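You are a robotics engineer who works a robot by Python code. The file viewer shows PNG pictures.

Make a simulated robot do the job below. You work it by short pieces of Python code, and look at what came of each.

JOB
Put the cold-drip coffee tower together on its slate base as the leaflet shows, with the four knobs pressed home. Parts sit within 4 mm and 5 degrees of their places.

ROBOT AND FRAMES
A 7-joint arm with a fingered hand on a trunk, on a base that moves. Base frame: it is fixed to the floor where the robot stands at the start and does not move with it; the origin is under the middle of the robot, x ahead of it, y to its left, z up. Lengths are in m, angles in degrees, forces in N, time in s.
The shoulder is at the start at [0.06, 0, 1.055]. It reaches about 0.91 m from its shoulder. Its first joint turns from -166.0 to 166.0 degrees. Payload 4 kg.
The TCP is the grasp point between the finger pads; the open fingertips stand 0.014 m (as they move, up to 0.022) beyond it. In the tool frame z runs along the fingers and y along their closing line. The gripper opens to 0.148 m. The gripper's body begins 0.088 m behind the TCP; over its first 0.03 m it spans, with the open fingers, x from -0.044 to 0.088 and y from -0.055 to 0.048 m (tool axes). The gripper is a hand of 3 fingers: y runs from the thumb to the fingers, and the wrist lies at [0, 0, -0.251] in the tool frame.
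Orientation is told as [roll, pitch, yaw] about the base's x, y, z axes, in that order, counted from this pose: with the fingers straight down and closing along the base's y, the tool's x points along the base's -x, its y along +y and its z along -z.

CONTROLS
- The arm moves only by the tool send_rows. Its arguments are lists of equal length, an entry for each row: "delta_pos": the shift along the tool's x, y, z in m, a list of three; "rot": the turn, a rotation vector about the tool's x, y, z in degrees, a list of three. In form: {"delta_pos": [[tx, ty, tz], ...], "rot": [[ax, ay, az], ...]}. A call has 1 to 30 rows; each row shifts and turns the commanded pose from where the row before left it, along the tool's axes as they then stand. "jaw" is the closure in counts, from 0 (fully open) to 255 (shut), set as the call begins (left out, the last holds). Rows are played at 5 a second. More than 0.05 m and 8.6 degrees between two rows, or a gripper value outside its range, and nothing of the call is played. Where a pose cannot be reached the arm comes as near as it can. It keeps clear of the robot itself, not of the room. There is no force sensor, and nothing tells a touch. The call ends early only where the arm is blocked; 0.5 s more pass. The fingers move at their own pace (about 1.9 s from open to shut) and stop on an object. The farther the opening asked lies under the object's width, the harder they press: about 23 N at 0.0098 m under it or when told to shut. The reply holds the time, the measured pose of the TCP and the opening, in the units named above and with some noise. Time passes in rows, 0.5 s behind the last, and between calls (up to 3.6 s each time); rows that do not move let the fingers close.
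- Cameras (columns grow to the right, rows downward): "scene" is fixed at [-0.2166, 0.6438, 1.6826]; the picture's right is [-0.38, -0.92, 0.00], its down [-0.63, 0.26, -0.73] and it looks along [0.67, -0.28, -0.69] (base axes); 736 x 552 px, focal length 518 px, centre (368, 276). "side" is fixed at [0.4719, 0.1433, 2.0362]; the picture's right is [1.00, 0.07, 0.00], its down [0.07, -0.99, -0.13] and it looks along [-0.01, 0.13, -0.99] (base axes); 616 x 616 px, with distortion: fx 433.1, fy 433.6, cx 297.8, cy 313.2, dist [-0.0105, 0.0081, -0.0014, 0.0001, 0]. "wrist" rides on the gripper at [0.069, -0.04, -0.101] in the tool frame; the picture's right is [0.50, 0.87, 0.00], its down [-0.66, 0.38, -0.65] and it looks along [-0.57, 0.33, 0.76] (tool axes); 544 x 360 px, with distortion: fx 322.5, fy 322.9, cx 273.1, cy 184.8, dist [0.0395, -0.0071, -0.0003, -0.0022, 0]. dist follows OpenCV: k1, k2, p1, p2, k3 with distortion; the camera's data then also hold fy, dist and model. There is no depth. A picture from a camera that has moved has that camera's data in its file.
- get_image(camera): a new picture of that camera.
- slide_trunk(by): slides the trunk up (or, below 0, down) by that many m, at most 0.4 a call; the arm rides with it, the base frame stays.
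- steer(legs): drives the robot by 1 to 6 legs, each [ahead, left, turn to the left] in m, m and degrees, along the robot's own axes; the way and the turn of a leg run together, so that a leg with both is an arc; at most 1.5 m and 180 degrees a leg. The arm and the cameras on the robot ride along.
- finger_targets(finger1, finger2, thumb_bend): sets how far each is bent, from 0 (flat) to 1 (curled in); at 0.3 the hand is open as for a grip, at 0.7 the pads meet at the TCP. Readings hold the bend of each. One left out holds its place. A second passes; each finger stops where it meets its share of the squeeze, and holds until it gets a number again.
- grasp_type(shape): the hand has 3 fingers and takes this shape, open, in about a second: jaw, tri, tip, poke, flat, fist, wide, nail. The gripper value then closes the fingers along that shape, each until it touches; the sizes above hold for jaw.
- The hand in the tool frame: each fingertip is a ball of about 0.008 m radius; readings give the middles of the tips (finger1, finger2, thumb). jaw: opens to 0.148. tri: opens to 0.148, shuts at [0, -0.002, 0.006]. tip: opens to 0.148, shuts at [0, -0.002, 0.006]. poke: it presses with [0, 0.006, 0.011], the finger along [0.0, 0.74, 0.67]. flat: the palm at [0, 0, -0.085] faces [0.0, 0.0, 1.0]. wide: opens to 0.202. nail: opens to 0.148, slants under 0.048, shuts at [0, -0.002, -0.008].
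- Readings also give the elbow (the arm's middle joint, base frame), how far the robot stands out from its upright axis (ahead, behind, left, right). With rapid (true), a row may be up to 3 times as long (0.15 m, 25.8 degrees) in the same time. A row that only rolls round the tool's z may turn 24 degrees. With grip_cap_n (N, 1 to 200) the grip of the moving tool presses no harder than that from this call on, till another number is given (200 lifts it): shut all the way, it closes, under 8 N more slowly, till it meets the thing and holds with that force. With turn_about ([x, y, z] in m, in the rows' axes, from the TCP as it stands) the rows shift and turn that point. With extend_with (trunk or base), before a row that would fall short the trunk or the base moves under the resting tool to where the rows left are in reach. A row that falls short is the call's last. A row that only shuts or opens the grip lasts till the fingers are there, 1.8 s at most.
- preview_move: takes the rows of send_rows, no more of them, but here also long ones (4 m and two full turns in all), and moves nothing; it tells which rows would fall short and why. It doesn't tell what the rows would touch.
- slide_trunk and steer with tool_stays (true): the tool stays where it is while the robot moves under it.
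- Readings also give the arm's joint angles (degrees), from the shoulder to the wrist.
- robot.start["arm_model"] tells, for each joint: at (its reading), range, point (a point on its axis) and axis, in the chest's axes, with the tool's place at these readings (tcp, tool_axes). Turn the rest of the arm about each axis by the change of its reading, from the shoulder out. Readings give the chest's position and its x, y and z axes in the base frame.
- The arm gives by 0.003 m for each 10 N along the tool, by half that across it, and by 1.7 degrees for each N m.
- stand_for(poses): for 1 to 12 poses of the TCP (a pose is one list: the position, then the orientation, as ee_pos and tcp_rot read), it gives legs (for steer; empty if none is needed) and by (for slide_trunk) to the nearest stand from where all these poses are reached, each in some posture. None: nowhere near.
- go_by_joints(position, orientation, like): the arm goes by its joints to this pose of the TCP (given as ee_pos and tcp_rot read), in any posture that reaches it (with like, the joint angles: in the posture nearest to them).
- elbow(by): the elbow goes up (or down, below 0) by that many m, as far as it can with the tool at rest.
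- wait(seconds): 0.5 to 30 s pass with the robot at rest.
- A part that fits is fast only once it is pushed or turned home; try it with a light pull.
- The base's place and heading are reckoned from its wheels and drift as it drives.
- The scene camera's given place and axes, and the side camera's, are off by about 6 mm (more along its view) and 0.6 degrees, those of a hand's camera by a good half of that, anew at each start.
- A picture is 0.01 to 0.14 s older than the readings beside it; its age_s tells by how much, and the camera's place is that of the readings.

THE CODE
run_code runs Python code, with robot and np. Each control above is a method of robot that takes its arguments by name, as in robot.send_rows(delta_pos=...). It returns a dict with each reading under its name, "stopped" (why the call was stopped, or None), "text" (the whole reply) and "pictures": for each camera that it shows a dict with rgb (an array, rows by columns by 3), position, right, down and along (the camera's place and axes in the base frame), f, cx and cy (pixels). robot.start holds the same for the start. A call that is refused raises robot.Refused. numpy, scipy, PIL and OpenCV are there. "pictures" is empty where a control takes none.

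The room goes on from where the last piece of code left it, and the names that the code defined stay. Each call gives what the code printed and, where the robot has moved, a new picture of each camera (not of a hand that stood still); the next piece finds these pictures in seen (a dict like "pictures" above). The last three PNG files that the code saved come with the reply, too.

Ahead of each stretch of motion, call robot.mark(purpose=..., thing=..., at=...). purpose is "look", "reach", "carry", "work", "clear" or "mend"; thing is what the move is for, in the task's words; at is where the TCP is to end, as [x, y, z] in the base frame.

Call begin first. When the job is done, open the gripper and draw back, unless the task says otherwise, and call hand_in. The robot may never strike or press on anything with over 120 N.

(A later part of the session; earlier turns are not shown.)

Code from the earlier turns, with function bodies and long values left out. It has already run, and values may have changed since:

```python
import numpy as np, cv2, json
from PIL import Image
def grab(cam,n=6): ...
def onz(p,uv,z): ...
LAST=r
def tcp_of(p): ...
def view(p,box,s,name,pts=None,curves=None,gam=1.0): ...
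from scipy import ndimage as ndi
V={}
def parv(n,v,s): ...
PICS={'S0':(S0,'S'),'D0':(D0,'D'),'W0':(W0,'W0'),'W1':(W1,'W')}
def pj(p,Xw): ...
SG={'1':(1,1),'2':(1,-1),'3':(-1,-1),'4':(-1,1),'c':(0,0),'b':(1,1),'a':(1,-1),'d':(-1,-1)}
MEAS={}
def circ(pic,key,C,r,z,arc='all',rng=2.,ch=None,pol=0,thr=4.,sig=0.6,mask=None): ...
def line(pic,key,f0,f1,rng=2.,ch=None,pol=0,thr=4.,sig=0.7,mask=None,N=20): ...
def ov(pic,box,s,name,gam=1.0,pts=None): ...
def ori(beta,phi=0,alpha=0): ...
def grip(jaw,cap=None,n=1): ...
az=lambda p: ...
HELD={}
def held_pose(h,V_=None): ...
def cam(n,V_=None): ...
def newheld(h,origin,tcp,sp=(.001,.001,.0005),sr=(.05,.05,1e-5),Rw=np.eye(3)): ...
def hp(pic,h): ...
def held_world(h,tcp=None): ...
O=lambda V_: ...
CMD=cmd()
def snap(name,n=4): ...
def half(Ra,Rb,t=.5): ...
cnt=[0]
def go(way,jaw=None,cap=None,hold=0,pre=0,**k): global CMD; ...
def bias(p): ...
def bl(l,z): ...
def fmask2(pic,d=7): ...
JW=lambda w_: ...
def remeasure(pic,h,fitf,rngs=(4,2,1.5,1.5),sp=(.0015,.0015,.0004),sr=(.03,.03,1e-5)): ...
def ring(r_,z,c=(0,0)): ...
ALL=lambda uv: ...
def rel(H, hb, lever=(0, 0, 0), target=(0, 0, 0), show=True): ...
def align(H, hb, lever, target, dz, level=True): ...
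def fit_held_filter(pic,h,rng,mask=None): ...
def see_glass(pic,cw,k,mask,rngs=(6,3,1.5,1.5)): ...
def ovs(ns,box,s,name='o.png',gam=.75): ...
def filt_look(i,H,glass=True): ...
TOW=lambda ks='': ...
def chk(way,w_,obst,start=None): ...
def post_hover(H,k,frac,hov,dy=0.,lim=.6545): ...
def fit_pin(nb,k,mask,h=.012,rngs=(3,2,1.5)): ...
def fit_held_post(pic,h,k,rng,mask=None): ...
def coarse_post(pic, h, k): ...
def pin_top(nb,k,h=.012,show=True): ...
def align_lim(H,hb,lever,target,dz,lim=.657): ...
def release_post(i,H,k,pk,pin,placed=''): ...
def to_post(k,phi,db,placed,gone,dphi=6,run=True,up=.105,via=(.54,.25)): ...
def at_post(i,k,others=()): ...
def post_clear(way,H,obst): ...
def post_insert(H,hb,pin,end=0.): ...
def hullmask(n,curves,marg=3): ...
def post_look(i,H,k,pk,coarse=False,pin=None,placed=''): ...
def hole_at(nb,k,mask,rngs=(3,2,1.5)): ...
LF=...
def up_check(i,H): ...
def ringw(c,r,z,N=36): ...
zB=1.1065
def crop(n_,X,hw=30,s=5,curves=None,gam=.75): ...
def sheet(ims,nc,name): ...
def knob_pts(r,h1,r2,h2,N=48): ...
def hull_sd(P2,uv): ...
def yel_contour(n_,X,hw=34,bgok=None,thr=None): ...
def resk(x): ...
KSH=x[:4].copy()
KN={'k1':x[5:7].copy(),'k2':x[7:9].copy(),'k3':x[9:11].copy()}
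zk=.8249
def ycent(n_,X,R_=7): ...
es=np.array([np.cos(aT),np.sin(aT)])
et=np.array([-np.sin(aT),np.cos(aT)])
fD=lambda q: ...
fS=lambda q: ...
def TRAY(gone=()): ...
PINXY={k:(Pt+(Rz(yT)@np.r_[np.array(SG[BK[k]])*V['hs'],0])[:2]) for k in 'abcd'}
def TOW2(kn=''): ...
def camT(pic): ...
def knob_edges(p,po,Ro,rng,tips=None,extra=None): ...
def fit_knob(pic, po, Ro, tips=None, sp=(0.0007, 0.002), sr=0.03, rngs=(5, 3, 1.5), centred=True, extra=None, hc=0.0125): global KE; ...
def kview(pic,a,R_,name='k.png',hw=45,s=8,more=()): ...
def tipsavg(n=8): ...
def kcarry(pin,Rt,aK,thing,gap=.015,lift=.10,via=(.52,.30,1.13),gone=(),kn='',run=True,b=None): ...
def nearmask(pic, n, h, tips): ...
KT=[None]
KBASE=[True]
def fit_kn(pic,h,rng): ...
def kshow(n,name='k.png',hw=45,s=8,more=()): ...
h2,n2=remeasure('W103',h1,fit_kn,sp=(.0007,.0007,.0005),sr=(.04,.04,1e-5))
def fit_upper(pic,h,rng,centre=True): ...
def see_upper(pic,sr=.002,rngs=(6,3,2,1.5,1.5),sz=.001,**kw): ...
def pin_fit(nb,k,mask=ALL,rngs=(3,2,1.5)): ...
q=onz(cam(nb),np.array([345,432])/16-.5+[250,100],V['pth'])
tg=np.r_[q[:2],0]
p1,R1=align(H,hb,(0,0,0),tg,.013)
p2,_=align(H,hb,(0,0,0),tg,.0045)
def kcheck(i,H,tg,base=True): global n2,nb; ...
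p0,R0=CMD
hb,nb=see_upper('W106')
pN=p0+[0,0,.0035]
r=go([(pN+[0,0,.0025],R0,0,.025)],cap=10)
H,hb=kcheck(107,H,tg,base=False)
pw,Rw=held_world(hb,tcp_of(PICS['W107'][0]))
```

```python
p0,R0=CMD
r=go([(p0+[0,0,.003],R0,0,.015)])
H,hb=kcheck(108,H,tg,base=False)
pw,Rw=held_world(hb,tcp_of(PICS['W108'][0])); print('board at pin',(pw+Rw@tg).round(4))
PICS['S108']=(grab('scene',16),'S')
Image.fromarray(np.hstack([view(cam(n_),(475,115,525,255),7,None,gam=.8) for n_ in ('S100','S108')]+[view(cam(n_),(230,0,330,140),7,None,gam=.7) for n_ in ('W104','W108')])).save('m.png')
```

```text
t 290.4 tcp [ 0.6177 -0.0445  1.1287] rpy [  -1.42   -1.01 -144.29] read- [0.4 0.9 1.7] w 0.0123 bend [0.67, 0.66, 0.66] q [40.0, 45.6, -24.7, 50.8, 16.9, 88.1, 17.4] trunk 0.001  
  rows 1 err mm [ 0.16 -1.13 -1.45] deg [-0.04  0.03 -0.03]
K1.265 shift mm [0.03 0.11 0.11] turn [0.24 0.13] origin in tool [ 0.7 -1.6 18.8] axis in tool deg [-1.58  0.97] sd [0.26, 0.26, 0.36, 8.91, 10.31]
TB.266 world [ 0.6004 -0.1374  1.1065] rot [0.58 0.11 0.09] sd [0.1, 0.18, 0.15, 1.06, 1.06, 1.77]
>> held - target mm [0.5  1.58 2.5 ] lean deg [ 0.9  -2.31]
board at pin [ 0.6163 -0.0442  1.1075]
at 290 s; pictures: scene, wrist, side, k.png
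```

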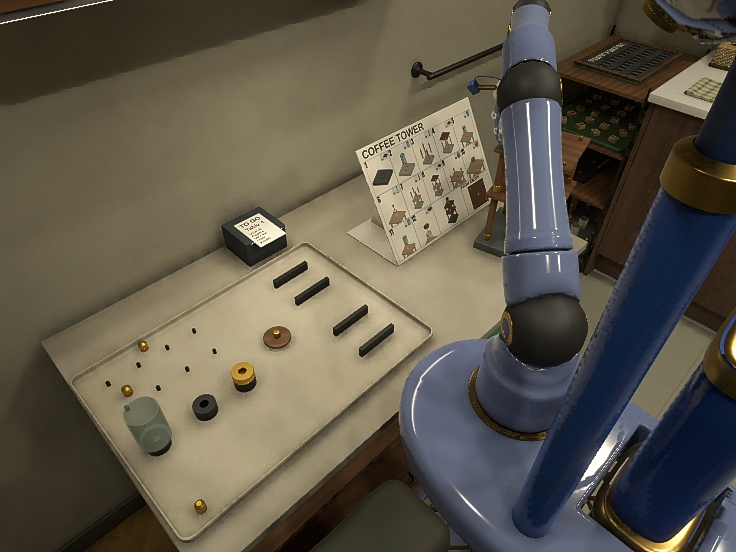

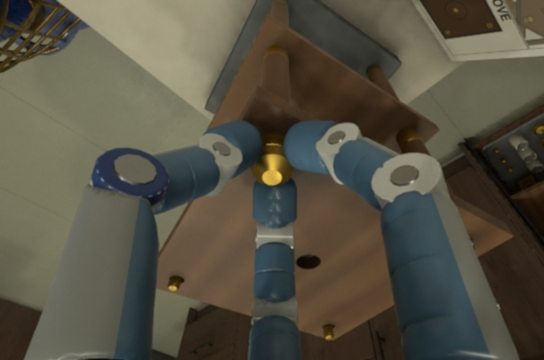

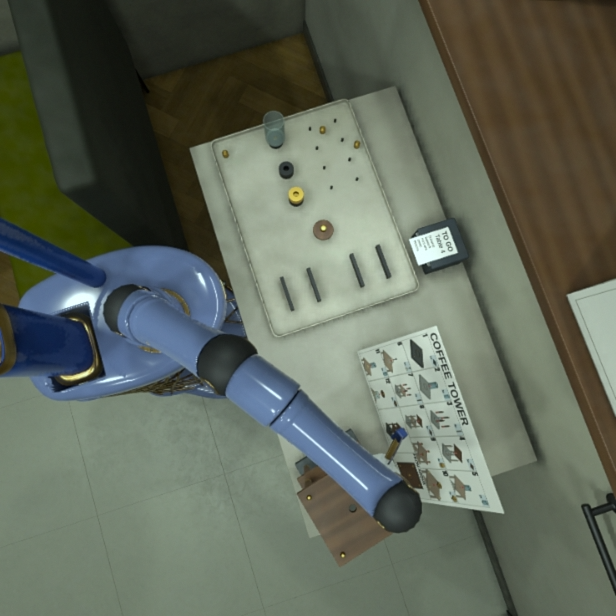

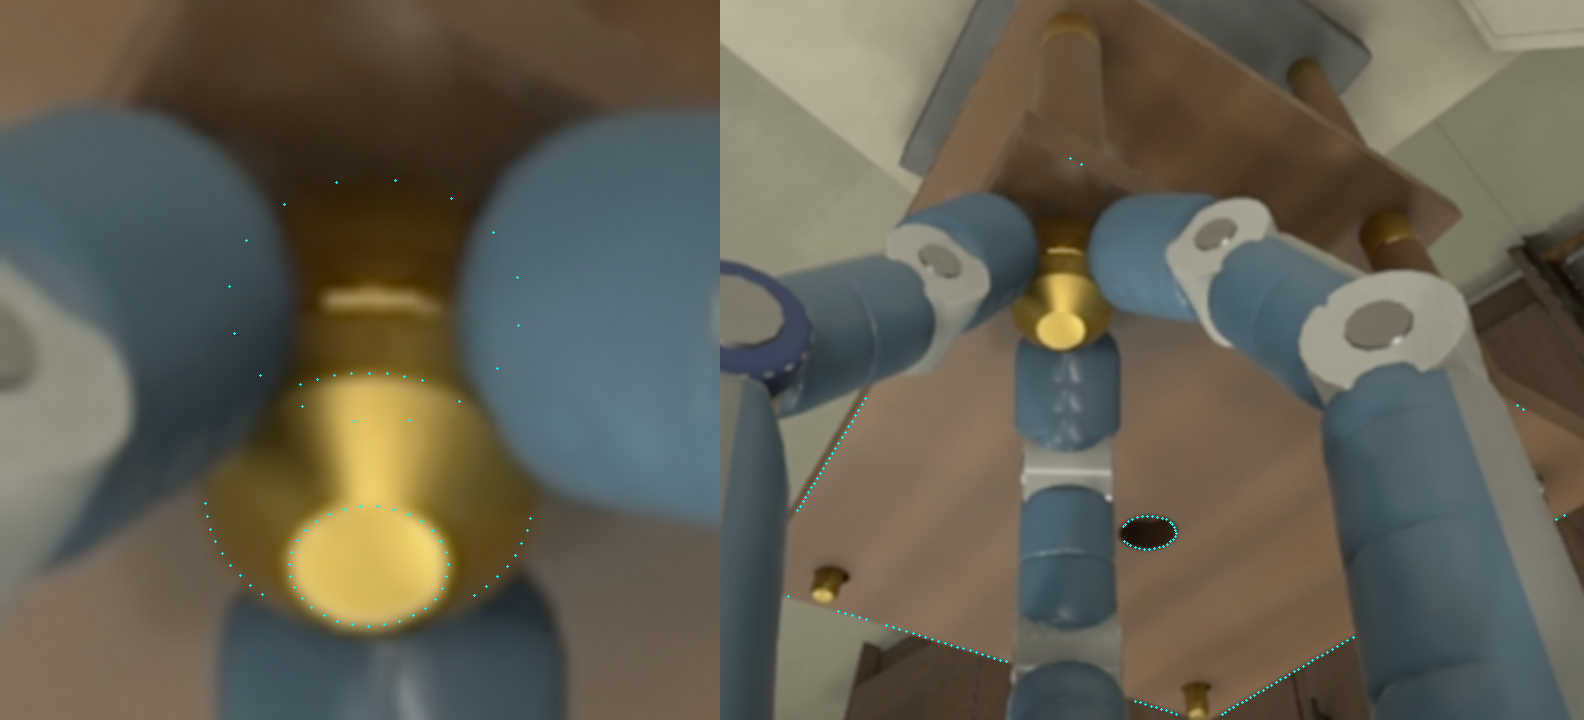

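```python
st=lambda s,t:es*s+et*t
RIM={**{'rn%d'%i:(st(.448,t),.0025,.841) for i,t in enumerate(np.arange(.55,.67,.004))},**{'rf%d'%i:(st(.883,t),.0025,.841) for i,t in enumerate(np.arange(.45,.60,.004))},**{'rl%d'%i:(st(s,.670),.0025,.842) for i,s in enumerate(np.r_[np.arange(.45,.54,.004),np.arange(.73,.84,.004)])}}
p0,R0=CMD; pS=np.r_[p0[:2],1.1238]
r=go([(pS,R0,0,.02)])
pg=np.r_[KN['k4'],zk+.0125+.006]; Rg=ori(az(pg)+110,0,az(pg)); tgt=pg+bias(pg)*.6
def kleave(tgt,Rg,vias,thing,pg,gone,kn,w_=.036,up=.04,run=True,hov=.07,cap=10,ax=None):
    p0,R0=CMD; ax=np.array([0,0,1.]) if ax is None else ax
    way=[(p0+[0,0,up],R0,.015,.12)]+[(v,half(R0,Rg,f),b_,.24) for v,f,b_ in vias]+[(tgt+ax*hov,Rg,.04,.24),(tgt,Rg,0,.1)]
    cl=chk(way,w_,{**TRAY(gone),**TOW2(kn),**LF,**RIM}); print([(k,v) for k,v in sorted(cl.items(),key=lambda x:x[1]) if k!='board'][:4]); assert min(v for k,v in cl.items() if k!='board')>.5
    if not run: return
    robot.mark(purpose='clear',thing='knob',at=(p0+[0,0,up]).round(4).tolist()); grip(JW(w_),cap)
    robot.mark(purpose='reach',thing=thing,at=pg.round(4).tolist()); return go(way)
r=kleave(tgt,Rg,[([.53,.12,1.17],.12,.1),([.44,.52,1.06],.62,.2)],'second knob',pg,['k1','k4'],'b')
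snap('W109'); PICS['D109']=(grab('side',24),'D'); PICS['S109']=(grab('scene',24),'S')
newheld('K4',np.r_[KN['k4'],zk],tcp_of(PICS['W109'][0])); KT[0]=np.array(r['fingertips']); KBASE[0]=True
H,n2=remeasure('W109','K4',fit_kn,rngs=(6,3,2,1.5),sp=(.002,.002,.0004),sr=(.003,.003,1e-5)); kshow(n2)
Image.fromarray(np.hstack([view(cam(n_),(475,110,600,275),5.5,None,gam=.8) for n_ in ('S101','S109')])).save('m.png')
```

```text
t 291.1 tcp [ 0.6166 -0.0432  1.1255] rpy [  -1.43   -1.01 -144.42] read- [ 2.9 -0.2  0. ] w 0.0124 bend [0.67, 0.66, 0.66] q [39.9, 45.7, -24.7, 51.4, 16.9, 87.4, 17.4] trunk 0.001  
  rows 2 err mm [-0.92  0.18  1.69] deg [-0.03  0.04 -0.16]
max reach 0.6348 rows 26 [('board', 2.6), ('rn12', 4.6), ('rn11', 4.8), ('rn13', 5.2), ('rn10', 5.8)]
[('rn12', 4.6), ('rn11', 4.8), ('rn13', 5.2), ('rn10', 5.8)]
t 292.5 tcp [ 0.6163 -0.0433  1.1227] rpy [  -1.47   -1.05 -144.38] read- [2.4 0.4 1.3] w 0.033 bend [0.6, 0.6, 0.61] q [39.9, 45.7, -24.7, 51.9, 16.9, 87.1, 17.3] trunk 0.001  
  tips [[0.023, 0.0125, 0.0058], [-0.0218, 0.0129, 0.0059], [-0.0001, -0.0249, 0.0055]]
t 298.1 tcp [0.206  0.758  0.8421] rpy [ -0.2   -0.15 -19.8 ] read- [-0.2  1.1  0.4] w 0.034 bend [0.6, 0.61, 0.61] q [-48.3, 55.7, 14.3, 85.5, -18.2, 41.2, 22.3] trunk 0.001  
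  rows 26 err mm [ 0.77 -1.17 -1.85] deg [-0.23 -0.07  0.14]
K4.267 shift mm [-0.35 -1.19 -0.01] turn [-0.19  0.03] origin in tool [ 0.9 -1.7 17.3] axis in tool deg [-0.11 -0.01] sd [0.16, 0.03, 0.21, 2.18, 2.45]
k.png origin 226 108 scale 8
at 298 s; pictures: scene, wrist, side, k.png, m.png
```

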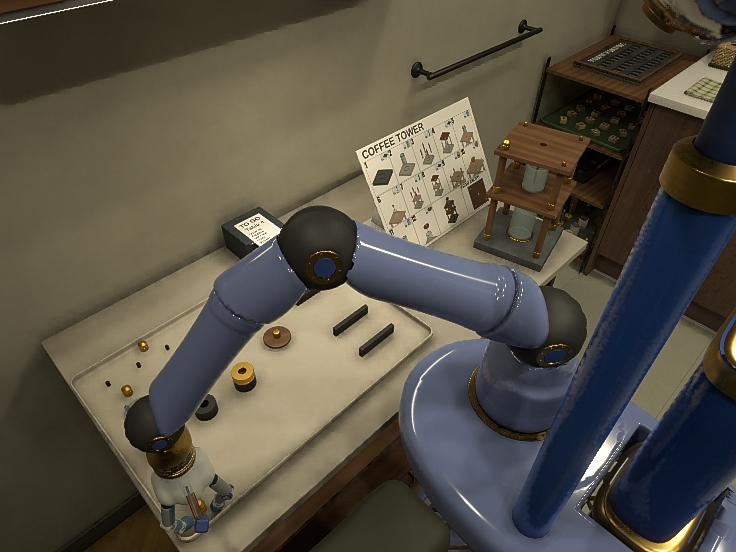

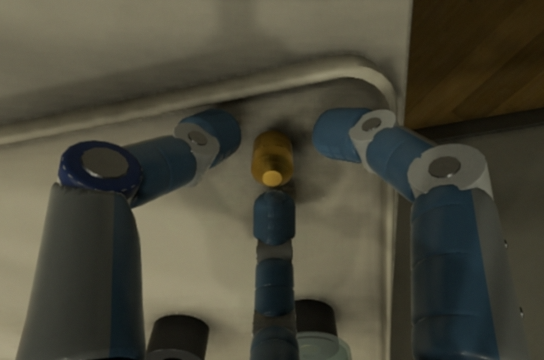

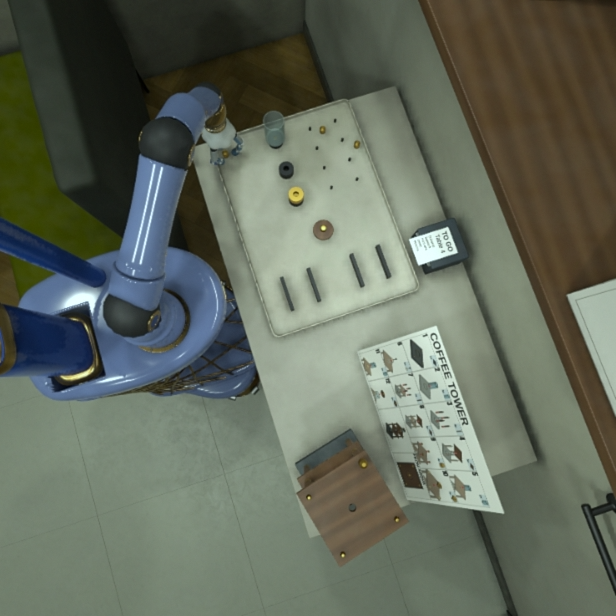

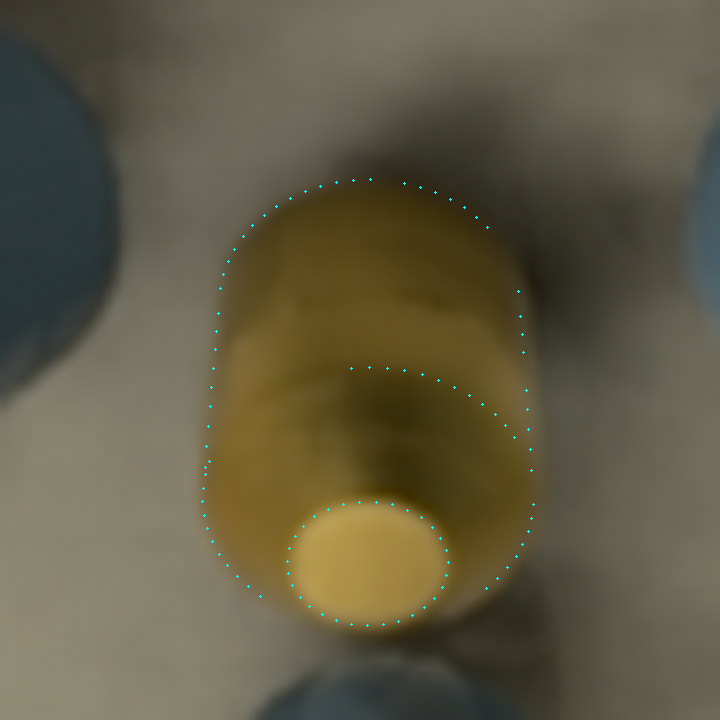

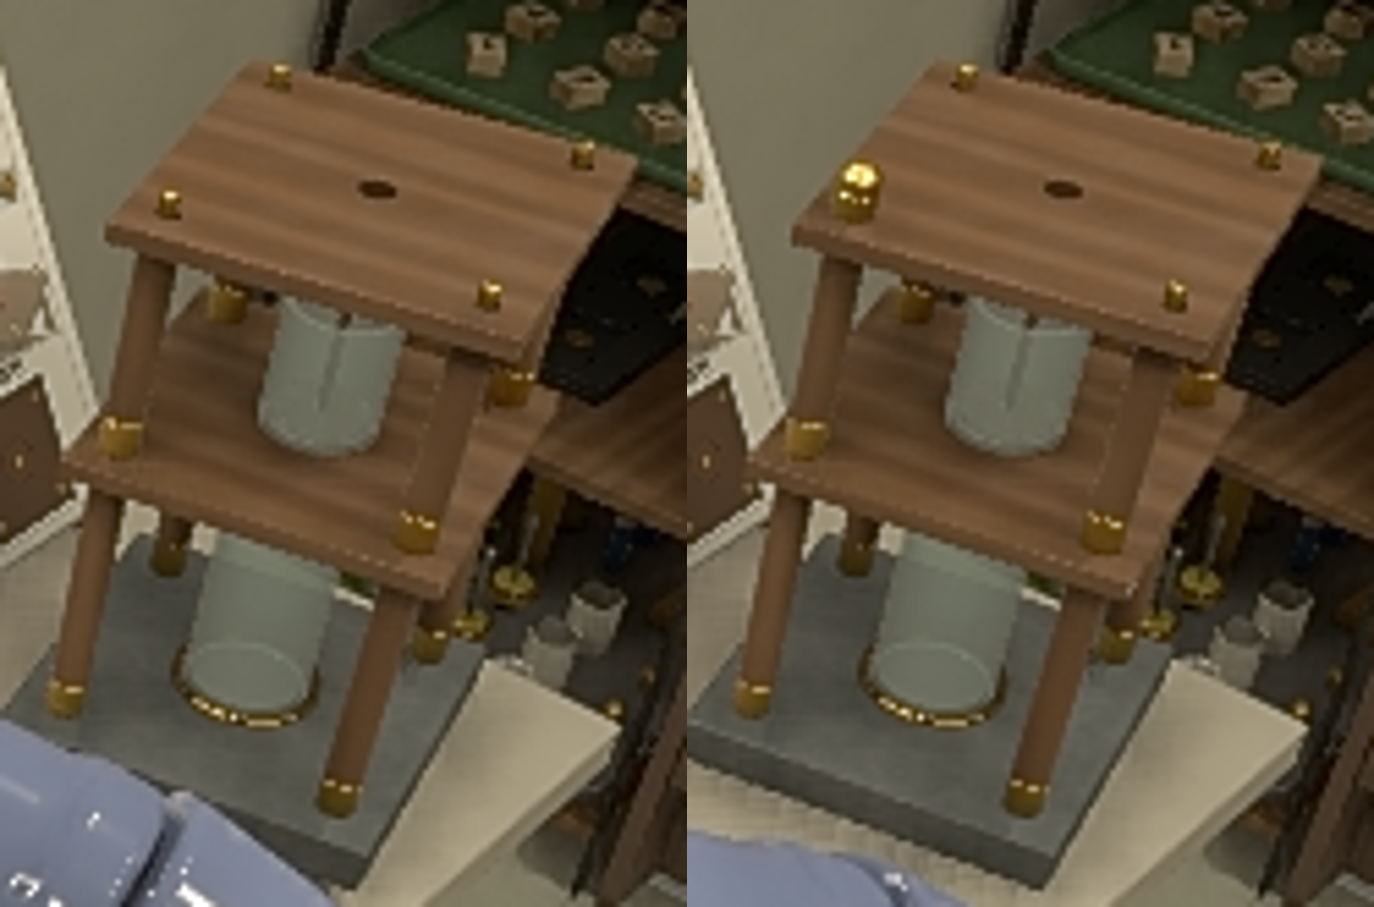

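```python
r=grip(255,10)
po,Ro=held_pose(H); aK=np.array([0,-.0007,po[2]]); HELD['K4']['p']=aK; HELD['K4']['R']=Ro; H='K4'
pc_=np.r_[PINXY['c'],zB]; Rt=ori(az(pc_)+110,0,0)
r=kcarry('c',Rt,aK,'second knob',gone=['k1','k4'],kn='b',via=(.47,.42,1.13),gap=.017)
def khover(i,H,k,sp=(.001,.001,.0005),sr=(.04,.04,1e-5),rngs=(5,3,2,1.5)):
    global n2,nb
    snap('W%d'%i,8); KT[0]=np.array(LAST['fingertips']); KBASE[0]=True
    H,n2=remeasure('W%d'%i,H,fit_kn,rngs=rngs,sp=sp,sr=sr); hb,nb=see_upper('W%d'%i); tg=pin_fit(nb,k,hullmask(n2,[knob_pts(*KSH)],1.5)); rel(H,hb,(0,0,0),tg)
    ov(nb,(0,0,544,360),2,'o.png',.75); uv=pj(cam(nb),[tg+[0,0,.004]])[0]
    b_=view(cam(nb),(uv[0]-22,uv[1]-22,uv[0]+23,uv[1]+23),16,None,{'t':tg+[0,0,V['pth']],'0':tg},[f(V) for (pc_,f,n_,q,sg) in MEAS.values() if pc_==nb],.75); a_=kshow(n2,None)
    print('pin crop origin',int(uv[0]-22),int(uv[1]-22)); Image.fromarray(np.hstack([a_,b_[:720]])).save('k.png'); return H,hb,tg
H,hb,tg=khover(110,H,'c')
```

```text
t 299.5 tcp [0.2061 0.7578 0.8426] rpy [ -0.14  -0.15 -19.82] read- [-0.2  1.1  0.4] w 0.0126 bend [0.66, 0.66, 0.67] q [-48.3, 55.7, 14.3, 85.6, -18.2, 41.2, 22.3] trunk 0.001  
  tips [[0.0127, 0.0067, 0.006], [-0.0144, 0.0055, 0.0066], [-0.0002, -0.0128, 0.0067]]
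max reach 0.5908 rows 28 [('pinc', 22.9), ('board', 29.9), ('big', 62.3), ('pinb', 81.5), ('smh', 111.4)]
t 305.6 tcp [ 0.5086 -0.1211  1.1485] rpy [   0.08   -0.1  -142.24] read- [ 1.5 -1.   1.4] w 0.0137 bend [0.67, 0.66, 0.67] q [45.3, 34.8, -32.0, 68.1, 17.6, 81.7, -0.8] trunk 0.001  
  rows 28 err mm [ 0.15  0.11 -1.89] deg [-0.13  0.02  0.02]
K4.268 shift mm [ 0.28  0.93 -0.02] turn [11.01 -2.54] origin in tool [ 0.3  2.5 17.1] axis in tool deg [ -1.44 -11.15] sd [0.26, 0.1, 0.37, 7.97, 6.79]
TB.269 world [ 0.6008 -0.1352  1.1048] rot [-0.01 -0.04  0.21] sd [0.17, 0.06, 0.22, 1.86, 1.98, 2.9]
pin c offset mm [-0.86  0.04] [0.11, 0.12]
>> held - target mm [ 2.25 -3.87 26.66] lean deg [-7.96  7.94]
o.png origin 0 0 scale 2
pin crop origin 249 99
at 306 s; pictures: scene, wrist, side, o.png, k.png
```

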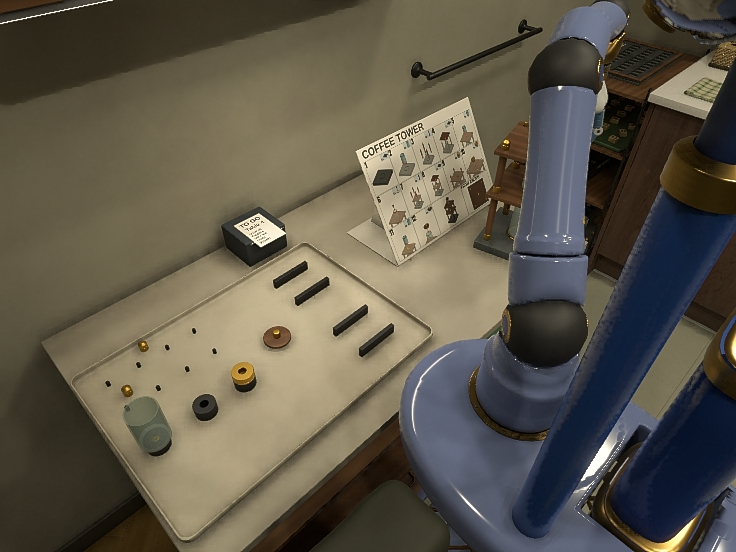

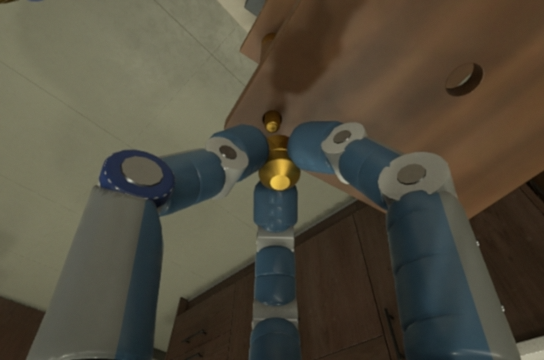

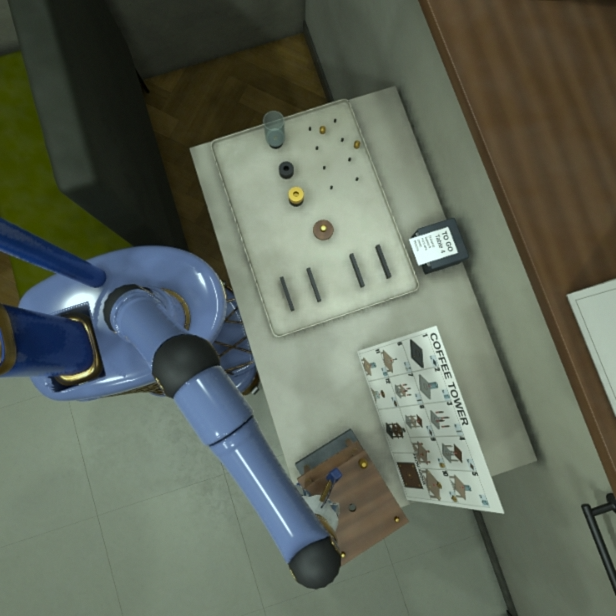

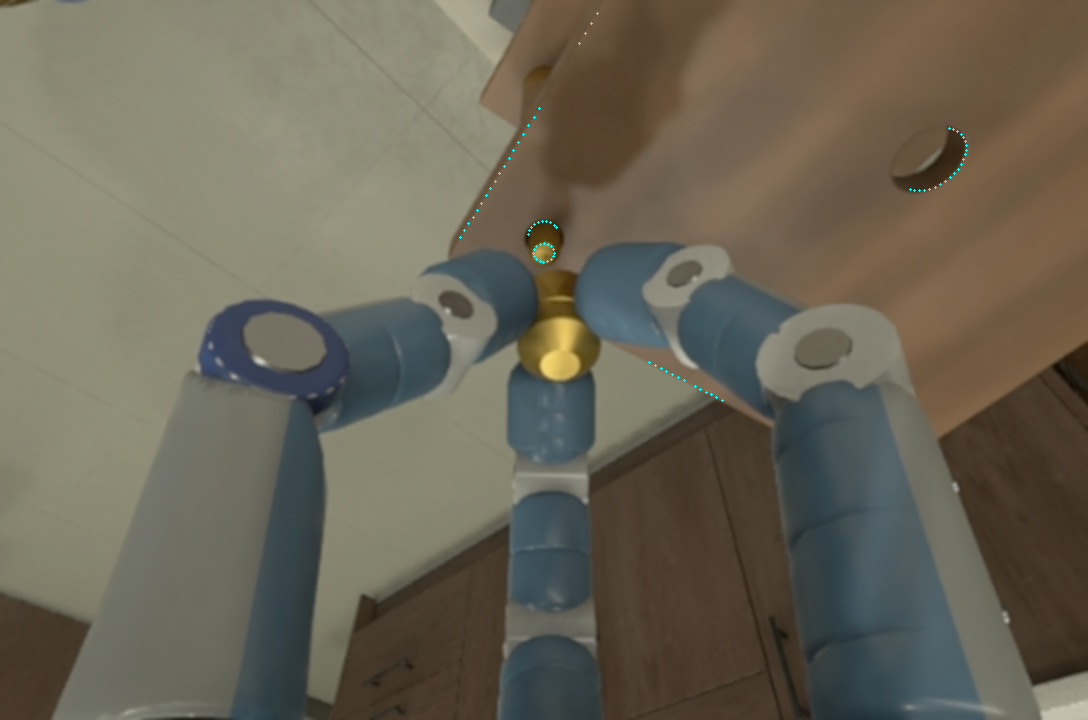

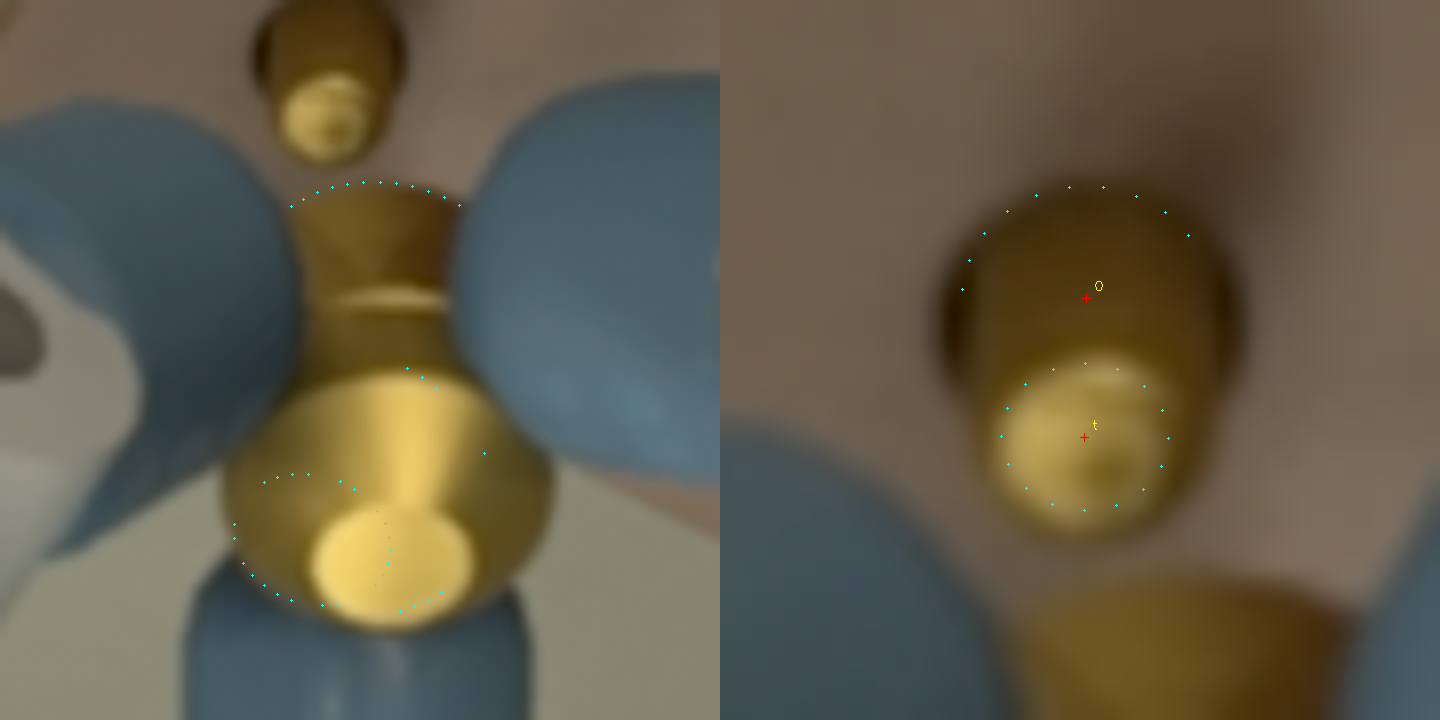

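```python
def kinit(pic,H,sh=.005):
    # coarse lateral search: the knob's upper part must cover yellow pixels
    p=camT(pic); im=ndi.gaussian_filter(p['rgb'].astype(float),(.5,.5,0)); Y=(((im[...,0]-im[...,2])/(im[...,0]+im[...,2]+5))>.38).astype(float)*2-1; po,Ro=held_pose(H); best=None
    P_=np.vstack([ringw((0,0),V['kr'],V['kh1']),ringw((0,0),V['kr2'],V['kh2'])])@Ro.T+po; cut=pj(p,[po+Ro[:,2]*V['kh1']])[0][1]
    for dx in np.arange(-sh,sh+1e-9,.0004):
        for dy in np.arange(-sh,sh+1e-9,.0004):
            q=pj(p,P_+[dx,dy,0]); m=np.zeros((360,544),np.uint8); cv2.fillConvexPoly(m,np.round(cv2.convexHull(q.astype(np.float32))*8).astype(np.int32),1,shift=3); m2=cv2.dilate(m,np.ones((7,7)))-m; m2[:int(q[:,1].mean())]=0; m[:int(q[:,1].mean())-3]=0
            sc=Y[m>0].mean()-Y[m2>0].mean()
            if best is None or sc>best[0]: best=(sc,dx,dy)
    cnt[0]+=1; h2='%s.%d'%(H.split('.')[0],cnt[0]+100); HELD[h2]={'p':po+[best[1],best[2],0],'R':Ro,'g':HELD[H]['g']}; parv('h'+h2+'_',np.zeros(6),[.001]*6); print('coarse',np.round(best,4)); return h2
def fit_upper(pic,h,rng,centre=True):
    n=hp(pic,h); fm=fmask2(pic); im=ndi.gaussian_filter(PICS[pic][0]['rgb'].astype(float),(.8,.8,0)); brown=(im[...,0]>im[...,1]*1.11)&(im[...,0]>im[...,2]*1.22)&(im[...,0]<im[...,2]*2.1); p=cam(n)
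    g=lambda q:(np.clip(q[:,1].round().astype(int),0,359),np.clip(q[:,0].round().astype(int),0,543))
    for a_,b_ in ('12','23','34','41'):
        A_,B_=bl(SG[a_],0)(V)[0],bl(SG[b_],0)(V)[0]; out=(A_+B_)/2/V['bs']; facing=(p['position']-(A_+B_)/2)@out>0
        ts=np.linspace(0,1,41)[:,None]; Xs=A_*(1-ts)+B_*ts; u_=pj(p,Xs); vis=(((Xs-p['position'])@p['along'])/np.linalg.norm(Xs-p['position'],axis=1)>.55)&(u_[:,0]>0)&(u_[:,0]<544)&(u_[:,1]>0)&(u_[:,1]<360)
        if vis.sum()<2: continue
        Xm=Xs[vis]; e_=np.diff(pj(p,Xm[[0,-1]]),axis=0)[0]; e_/=np.linalg.norm(e_); nrm=np.array([e_[1],-e_[0]]); xm=Xm.mean(0); sg=np.sign((pj(p,[xm+out*.005])[0]-pj(p,[xm])[0])@nrm); nrm=nrm*sg
        mk=lambda uv,nrm=nrm:fm(uv)&brown[g(uv-nrm*(rng+1.5))]&brown[g(uv-nrm*(rng+4))]&(uv[:,0]>3)&(uv[:,0]<540)&(uv[:,1]>3)&(uv[:,1]<356)
        dz=0
        if facing:
            wd=(pj(p,[xm-[0,0,.012]])[0]-pj(p,[xm])[0])@nrm
            if wd<4: dz=-V['btk']; mk0=mk; mk=lambda uv,nrm=nrm,mk0=mk0:mk0(uv)&~brown[g(uv+nrm*(rng+2))]; facing=False
        line(n,'e'+a_,bl(SG[a_],dz),bl(SG[b_],dz),min(rng,3) if facing else rng,ch=[.6,.2,.2] if facing else [1,-.6,-.2],pol=-int(sg),thr=1.2,mask=mk,N=70,sig=.7 if facing else .5)
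    if centre: circ(n,'hc',O,'Bcr',0,'all',rng,ch=[1,0,0],pol=1,thr=5,mask=fm,sig=.4)
    return n
def khover(i,H,k,sp=(.0007,.0007,.0005),sr=(.04,.04,1e-5),rngs=(3,2,1.5,1.5),new=True):
    global n2,nb
    if new: snap('W%d'%i,8)
    KT[0]=np.array(LAST['fingertips']); KBASE[0]=True; H=kinit('W%d'%i,H)
    H,n2=remeasure('W%d'%i,H,fit_kn,rngs=rngs,sp=sp,sr=sr); hb,nb=see_upper('W%d'%i); tg=pin_fit(nb,k,hullmask(n2,[knob_pts(*KSH)],1.5)); rel(H,hb,(0,0,0),tg)
    ov(nb,(0,0,544,360),2,'o.png',.75); uv=pj(cam(nb),[tg+[0,0,.004]])[0]
    b_=view(cam(nb),(uv[0]-22,uv[1]-22,uv[0]+23,uv[1]+23),16,None,{'t':tg+[0,0,V['pth']],'0':tg},[f(V) for (pc_,f,n_,q,sg) in MEAS.values() if pc_==nb],.75); a_=kshow(n2,None)
    print('pin crop origin',int(uv[0]-22),int(uv[1]-22)); Image.fromarray(np.hstack([a_,b_[:720]])).save('k.png'); return H,hb,tg
H,hb,tg=khover(110,'K4','c',new=False); print(LAST['fingertips'])
```

```text
coarse [1.8521 0.001  0.0026]
K4.272 shift mm [ 0.79  0.14 -0.36] turn [-0.97  0.09] origin in tool [ 0.3  2.1 17.6] axis in tool deg [0.13 0.94] sd [0.19, 0.08, 0.27, 5.97, 4.83]
TB.273 world [ 0.6005 -0.135   1.1053] rot [0.01 0.   0.47] sd [0.16, 0.06, 0.19, 1.82, 1.97, 2.72]
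pin c offset mm [-0.99  0.69] [0.11, 0.12]
>> held - target mm [ 1.87 -3.93 25.58] lean deg [ 0.68 -0.66]
o.png origin 0 0 scale 2
pin crop origin 249 99
[[0.0117, 0.0072, 0.0059], [-0.0126, 0.0071, 0.0056], [0.0009, -0.0121, 0.0053]]
at 306 s; pictures: o.png, k.png
```

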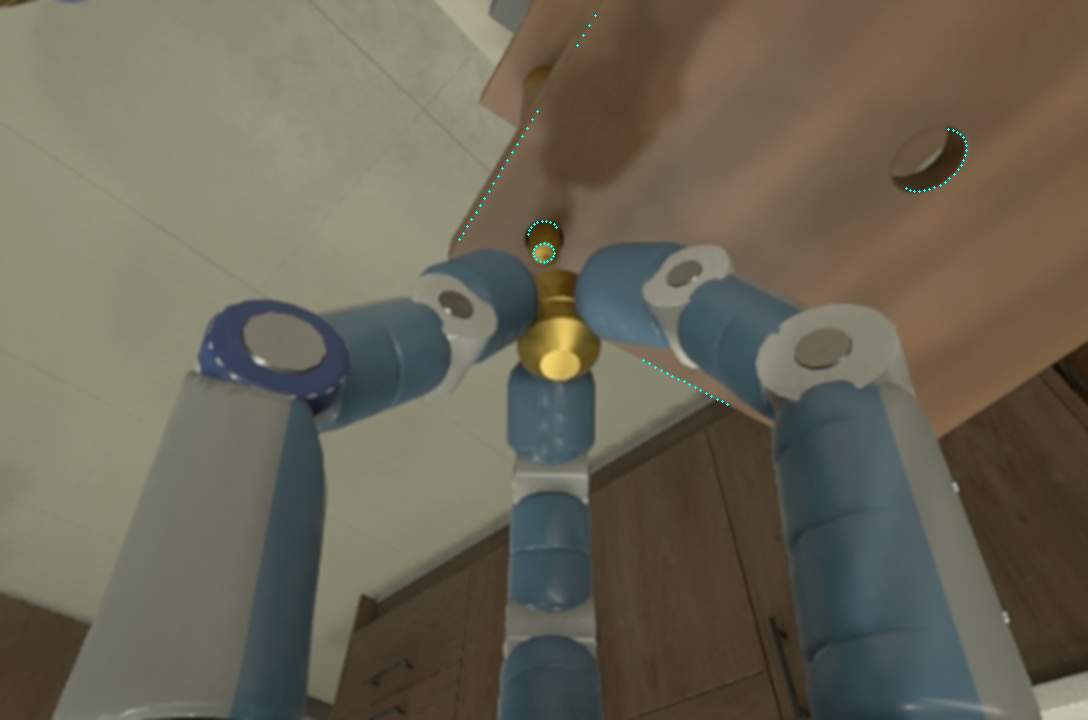

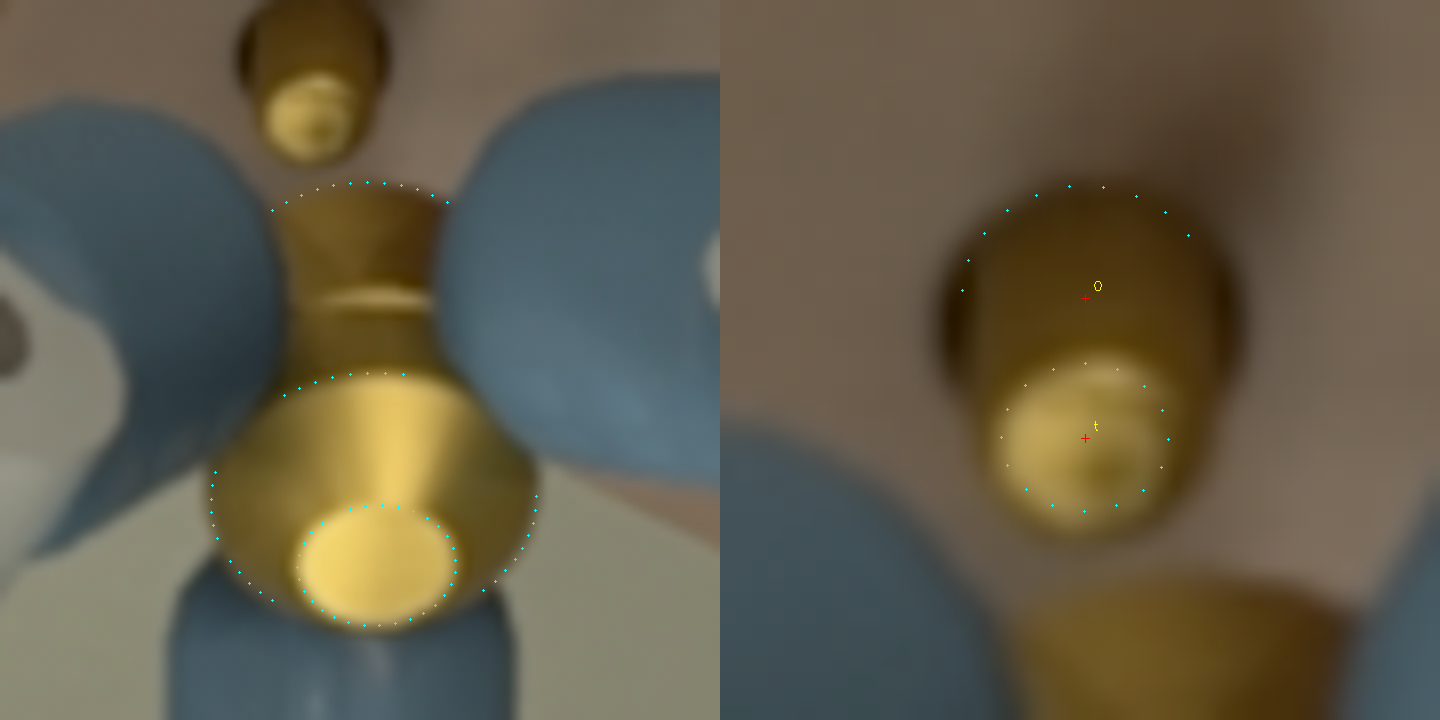

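```python
q=onz(cam(nb),np.array([1093-720,441])/16-.5+[249,99],V['pth']+.0005); tg=np.r_[q[:2],0]; d=rel(H,hb,(0,0,0),tg)
p1,R1=align(H,hb,(0,0,0),tg,.014,level=False); p2,_=align(H,hb,(0,0,0),tg,.0045,level=False)
r=go([(p1,R1,.002,.04),(p2,R1,0,.012)])
def kcheck(i,H,tg,base=False):
    global n2,nb
    snap('W%d'%i,6); KT[0]=np.array(LAST['fingertips']); KBASE[0]=base
    H,n2=remeasure('W%d'%i,H,fit_kn,rngs=(3,2,1.5,1.5),sp=(.0006,.0006,.0006),sr=(.015,.015,1e-5)); hb,nb=see_upper('W%d'%i); d=rel(H,hb,(0,0,0),tg)
    po,Ro=held_pose(hb); pk,Rk=held_pose(H); f=lambda X:(X@Ro.T+po-pk)@Rk
    a_=kshow(n2,None,more=[f(ringw(tg,V['kr'],0,16))]); b_=view(cam(nb),(0,0,544,360),2,None,None,[f_(V) for (pc_,f_,n_,q,sg) in MEAS.values() if pc_==nb],.75)
    Image.fromarray(np.hstack([a_,b_])).save('k.png'); return H,hb
H,hb=kcheck(111,H,tg)
```

```text
>> held - target mm [ 1.55 -4.01 25.57] lean deg [ 0.68 -0.66]
t 307.1 tcp [ 0.5071 -0.1165  1.1293] rpy [   0.14   -0.19 -142.25] read- [ 1.2 -0.6 -0.8] w 0.0137 bend [0.67, 0.66, 0.67] q [44.3, 34.5, -31.8, 72.5, 17.6, 77.7, -1.0] trunk 0.001  
  rows 6 err mm [0.23 0.63 0.04] deg [-0.23  0.07  0.02]
K4.275 shift mm [-0.1   0.03 -0.13] turn [-0.13  0.69] origin in tool [ 0.5  2.  17.7] axis in tool deg [-0.47  1.29] sd [0.33, 0.11, 0.34, 7.19, 9.34]
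TB.276 world [ 0.6002 -0.1348  1.1066] rot [-0.04  0.04 -0.15] sd [0.11, 0.06, 0.13, 1.62, 1.95, 3.52]
>> held - target mm [ 0.33 -0.42  4.9 ] lean deg [ 0.42 -1.31]
at 307 s; pictures: scene, wrist, side, k.png
```

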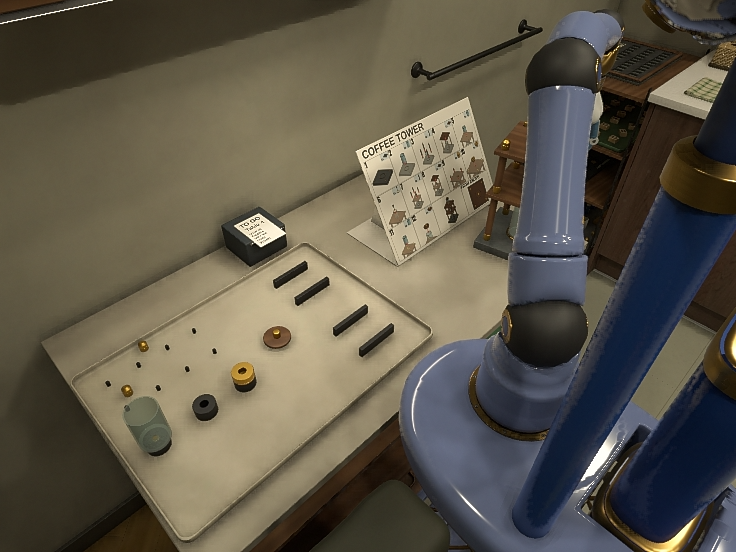

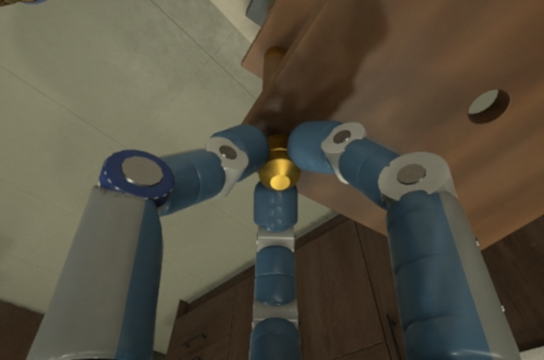

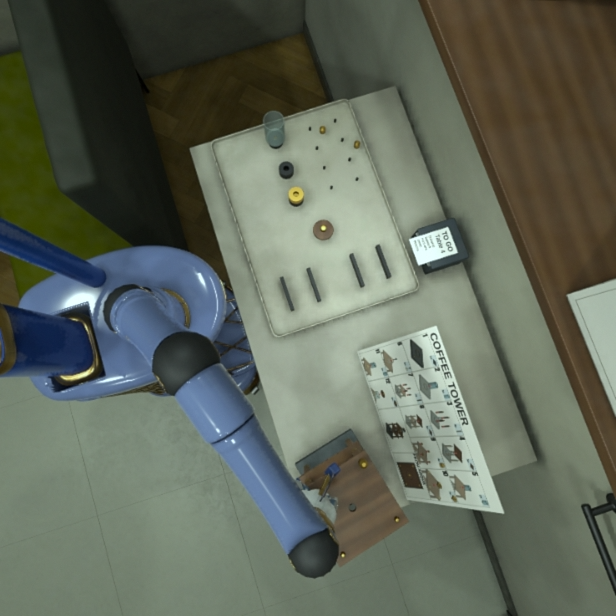

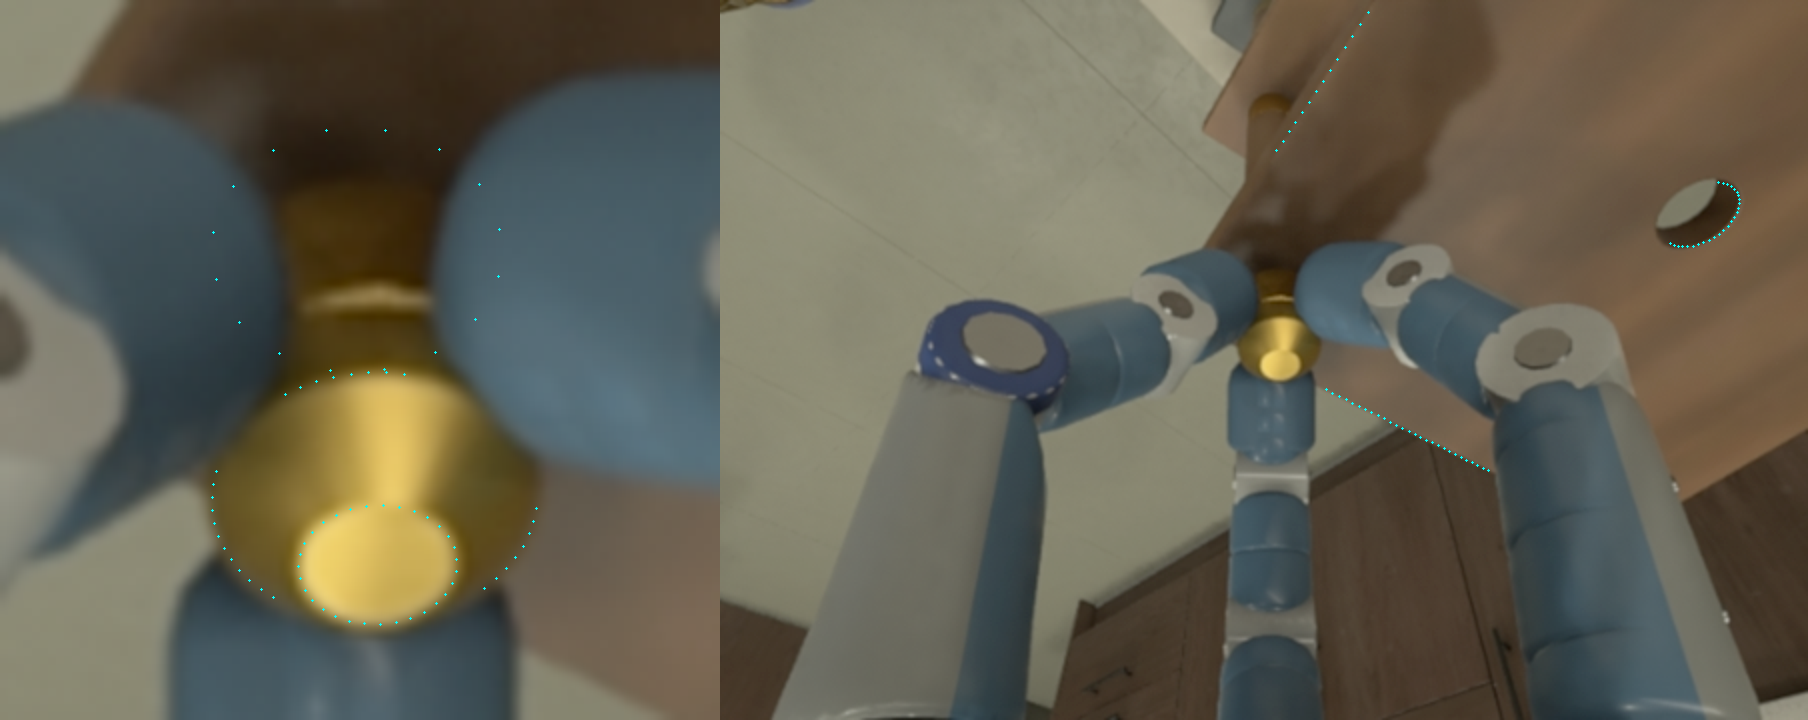

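```python
def kpress(i,H,tg,gap,thing,over=.008,pull=.0045,dxy=(0,0)):
    global pN
    p0,R0=CMD; pN=p0+[dxy[0],dxy[1],-gap]; robot.mark(purpose='work',thing=thing,at=pN.round(4).tolist())
    r=go([(pN-[0,0,over],R0,0,.014)],jaw=255,cap=22); print(r['fingertips']); H,hb=kcheck(i,H,tg); return H,hb
def kpull(i,H,tg,pull=.0045):
    r=go([(pN+[0,0,pull],CMD[1],0,.022)],cap=10); H,hb=kcheck(i,H,tg)
    hb2,nb2=see_upper('W%d'%i,sr=.012,sz=.002); rel(H,hb2,(0,0,0),tg)
    a_,b_=[ndi.gaussian_filter(PICS['W%d'%j][0]['rgb'].astype(float).mean(2),.5) for j in (i-1,i)]
    im=np.clip(np.stack([a_,b_,b_],2)*1.5,0,255).astype(np.uint8); Image.fromarray(im).resize((1632,1080),Image.BICUBIC).save('m.png'); return H,hb
H,hb=kpress(112,H,tg,.0049,'second knob')
assert abs(rel(H,hb,(0,0,0),tg,False)[2])<.0012
H,hb=kpull(113,H,tg)
```

```text
t 308.4 tcp [ 0.5057 -0.1172  1.122 ] rpy [   0.39   -0.07 -142.21] read- [1.1 0.7 0.2] w 0.0149 bend [0.68, 0.67, 0.67] q [44.3, 34.6, -31.6, 73.8, 17.7, 76.1, -1.2] trunk 0.001  
  rows 5 err mm [-1.18 -0.01  5.57] deg [-0.35 -0.18  0.05]
[[0.0109, 0.0073, 0.0048], [-0.0137, 0.0069, 0.004], [0.0001, -0.011, 0.0045]]
K4.277 shift mm [1.29 0.61 1.79] turn [1.77 0.54] origin in tool [-0.3  3.4 16. ] axis in tool deg [-1.58 -0.19] sd [0.33, 0.11, 0.33, 7.06, 8.3]
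TB.278 world [ 0.5996 -0.1353  1.1069] rot [-0.03  0.04  0.22] sd [0.11, 0.05, 0.12, 1.6, 1.92, 3.61]
>> held - target mm [-0.11 -1.54 -0.93] lean deg [-1.37 -0.82]
t 309.5 tcp [ 0.5071 -0.116   1.1278] rpy [   0.16   -0.07 -142.19] read- [ 1.  -1.   0.6] w 0.0135 bend [0.67, 0.66, 0.67] q [44.4, 34.4, -31.7, 72.6, 17.5, 77.5, -1.0] trunk 0.001  
  rows 3 err mm [ 0.2   1.21 -1.1 ] deg [-0.17 -0.05  0.07]
K4.279 shift mm [-1.06 -0.75 -1.3 ] turn [-1.62 -1.82] origin in tool [-0.   2.1 17.3] axis in tool deg [0.68 0.72] sd [0.34, 0.1, 0.33, 7.63, 10.44]
TB.280 world [ 0.6001 -0.1341  1.1083] rot [-0.14  0.23  0.79] sd [0.12, 0.06, 0.14, 1.64, 1.94, 3.96]
>> held - target mm [0.36 0.58 1.88] lean deg [ 0.98 -0.15]
TB.281 world [ 0.6005 -0.1345  1.1076] rot [-1.15  0.45  0.48] sd [0.16, 0.07, 0.22, 2.97, 7.53, 5.09]
>> held - target mm [-0.08  0.47  2.55] lean deg [ 0.98 -0.15]
at 309 s; pictures: scene, wrist, side, k.png, m.png
```

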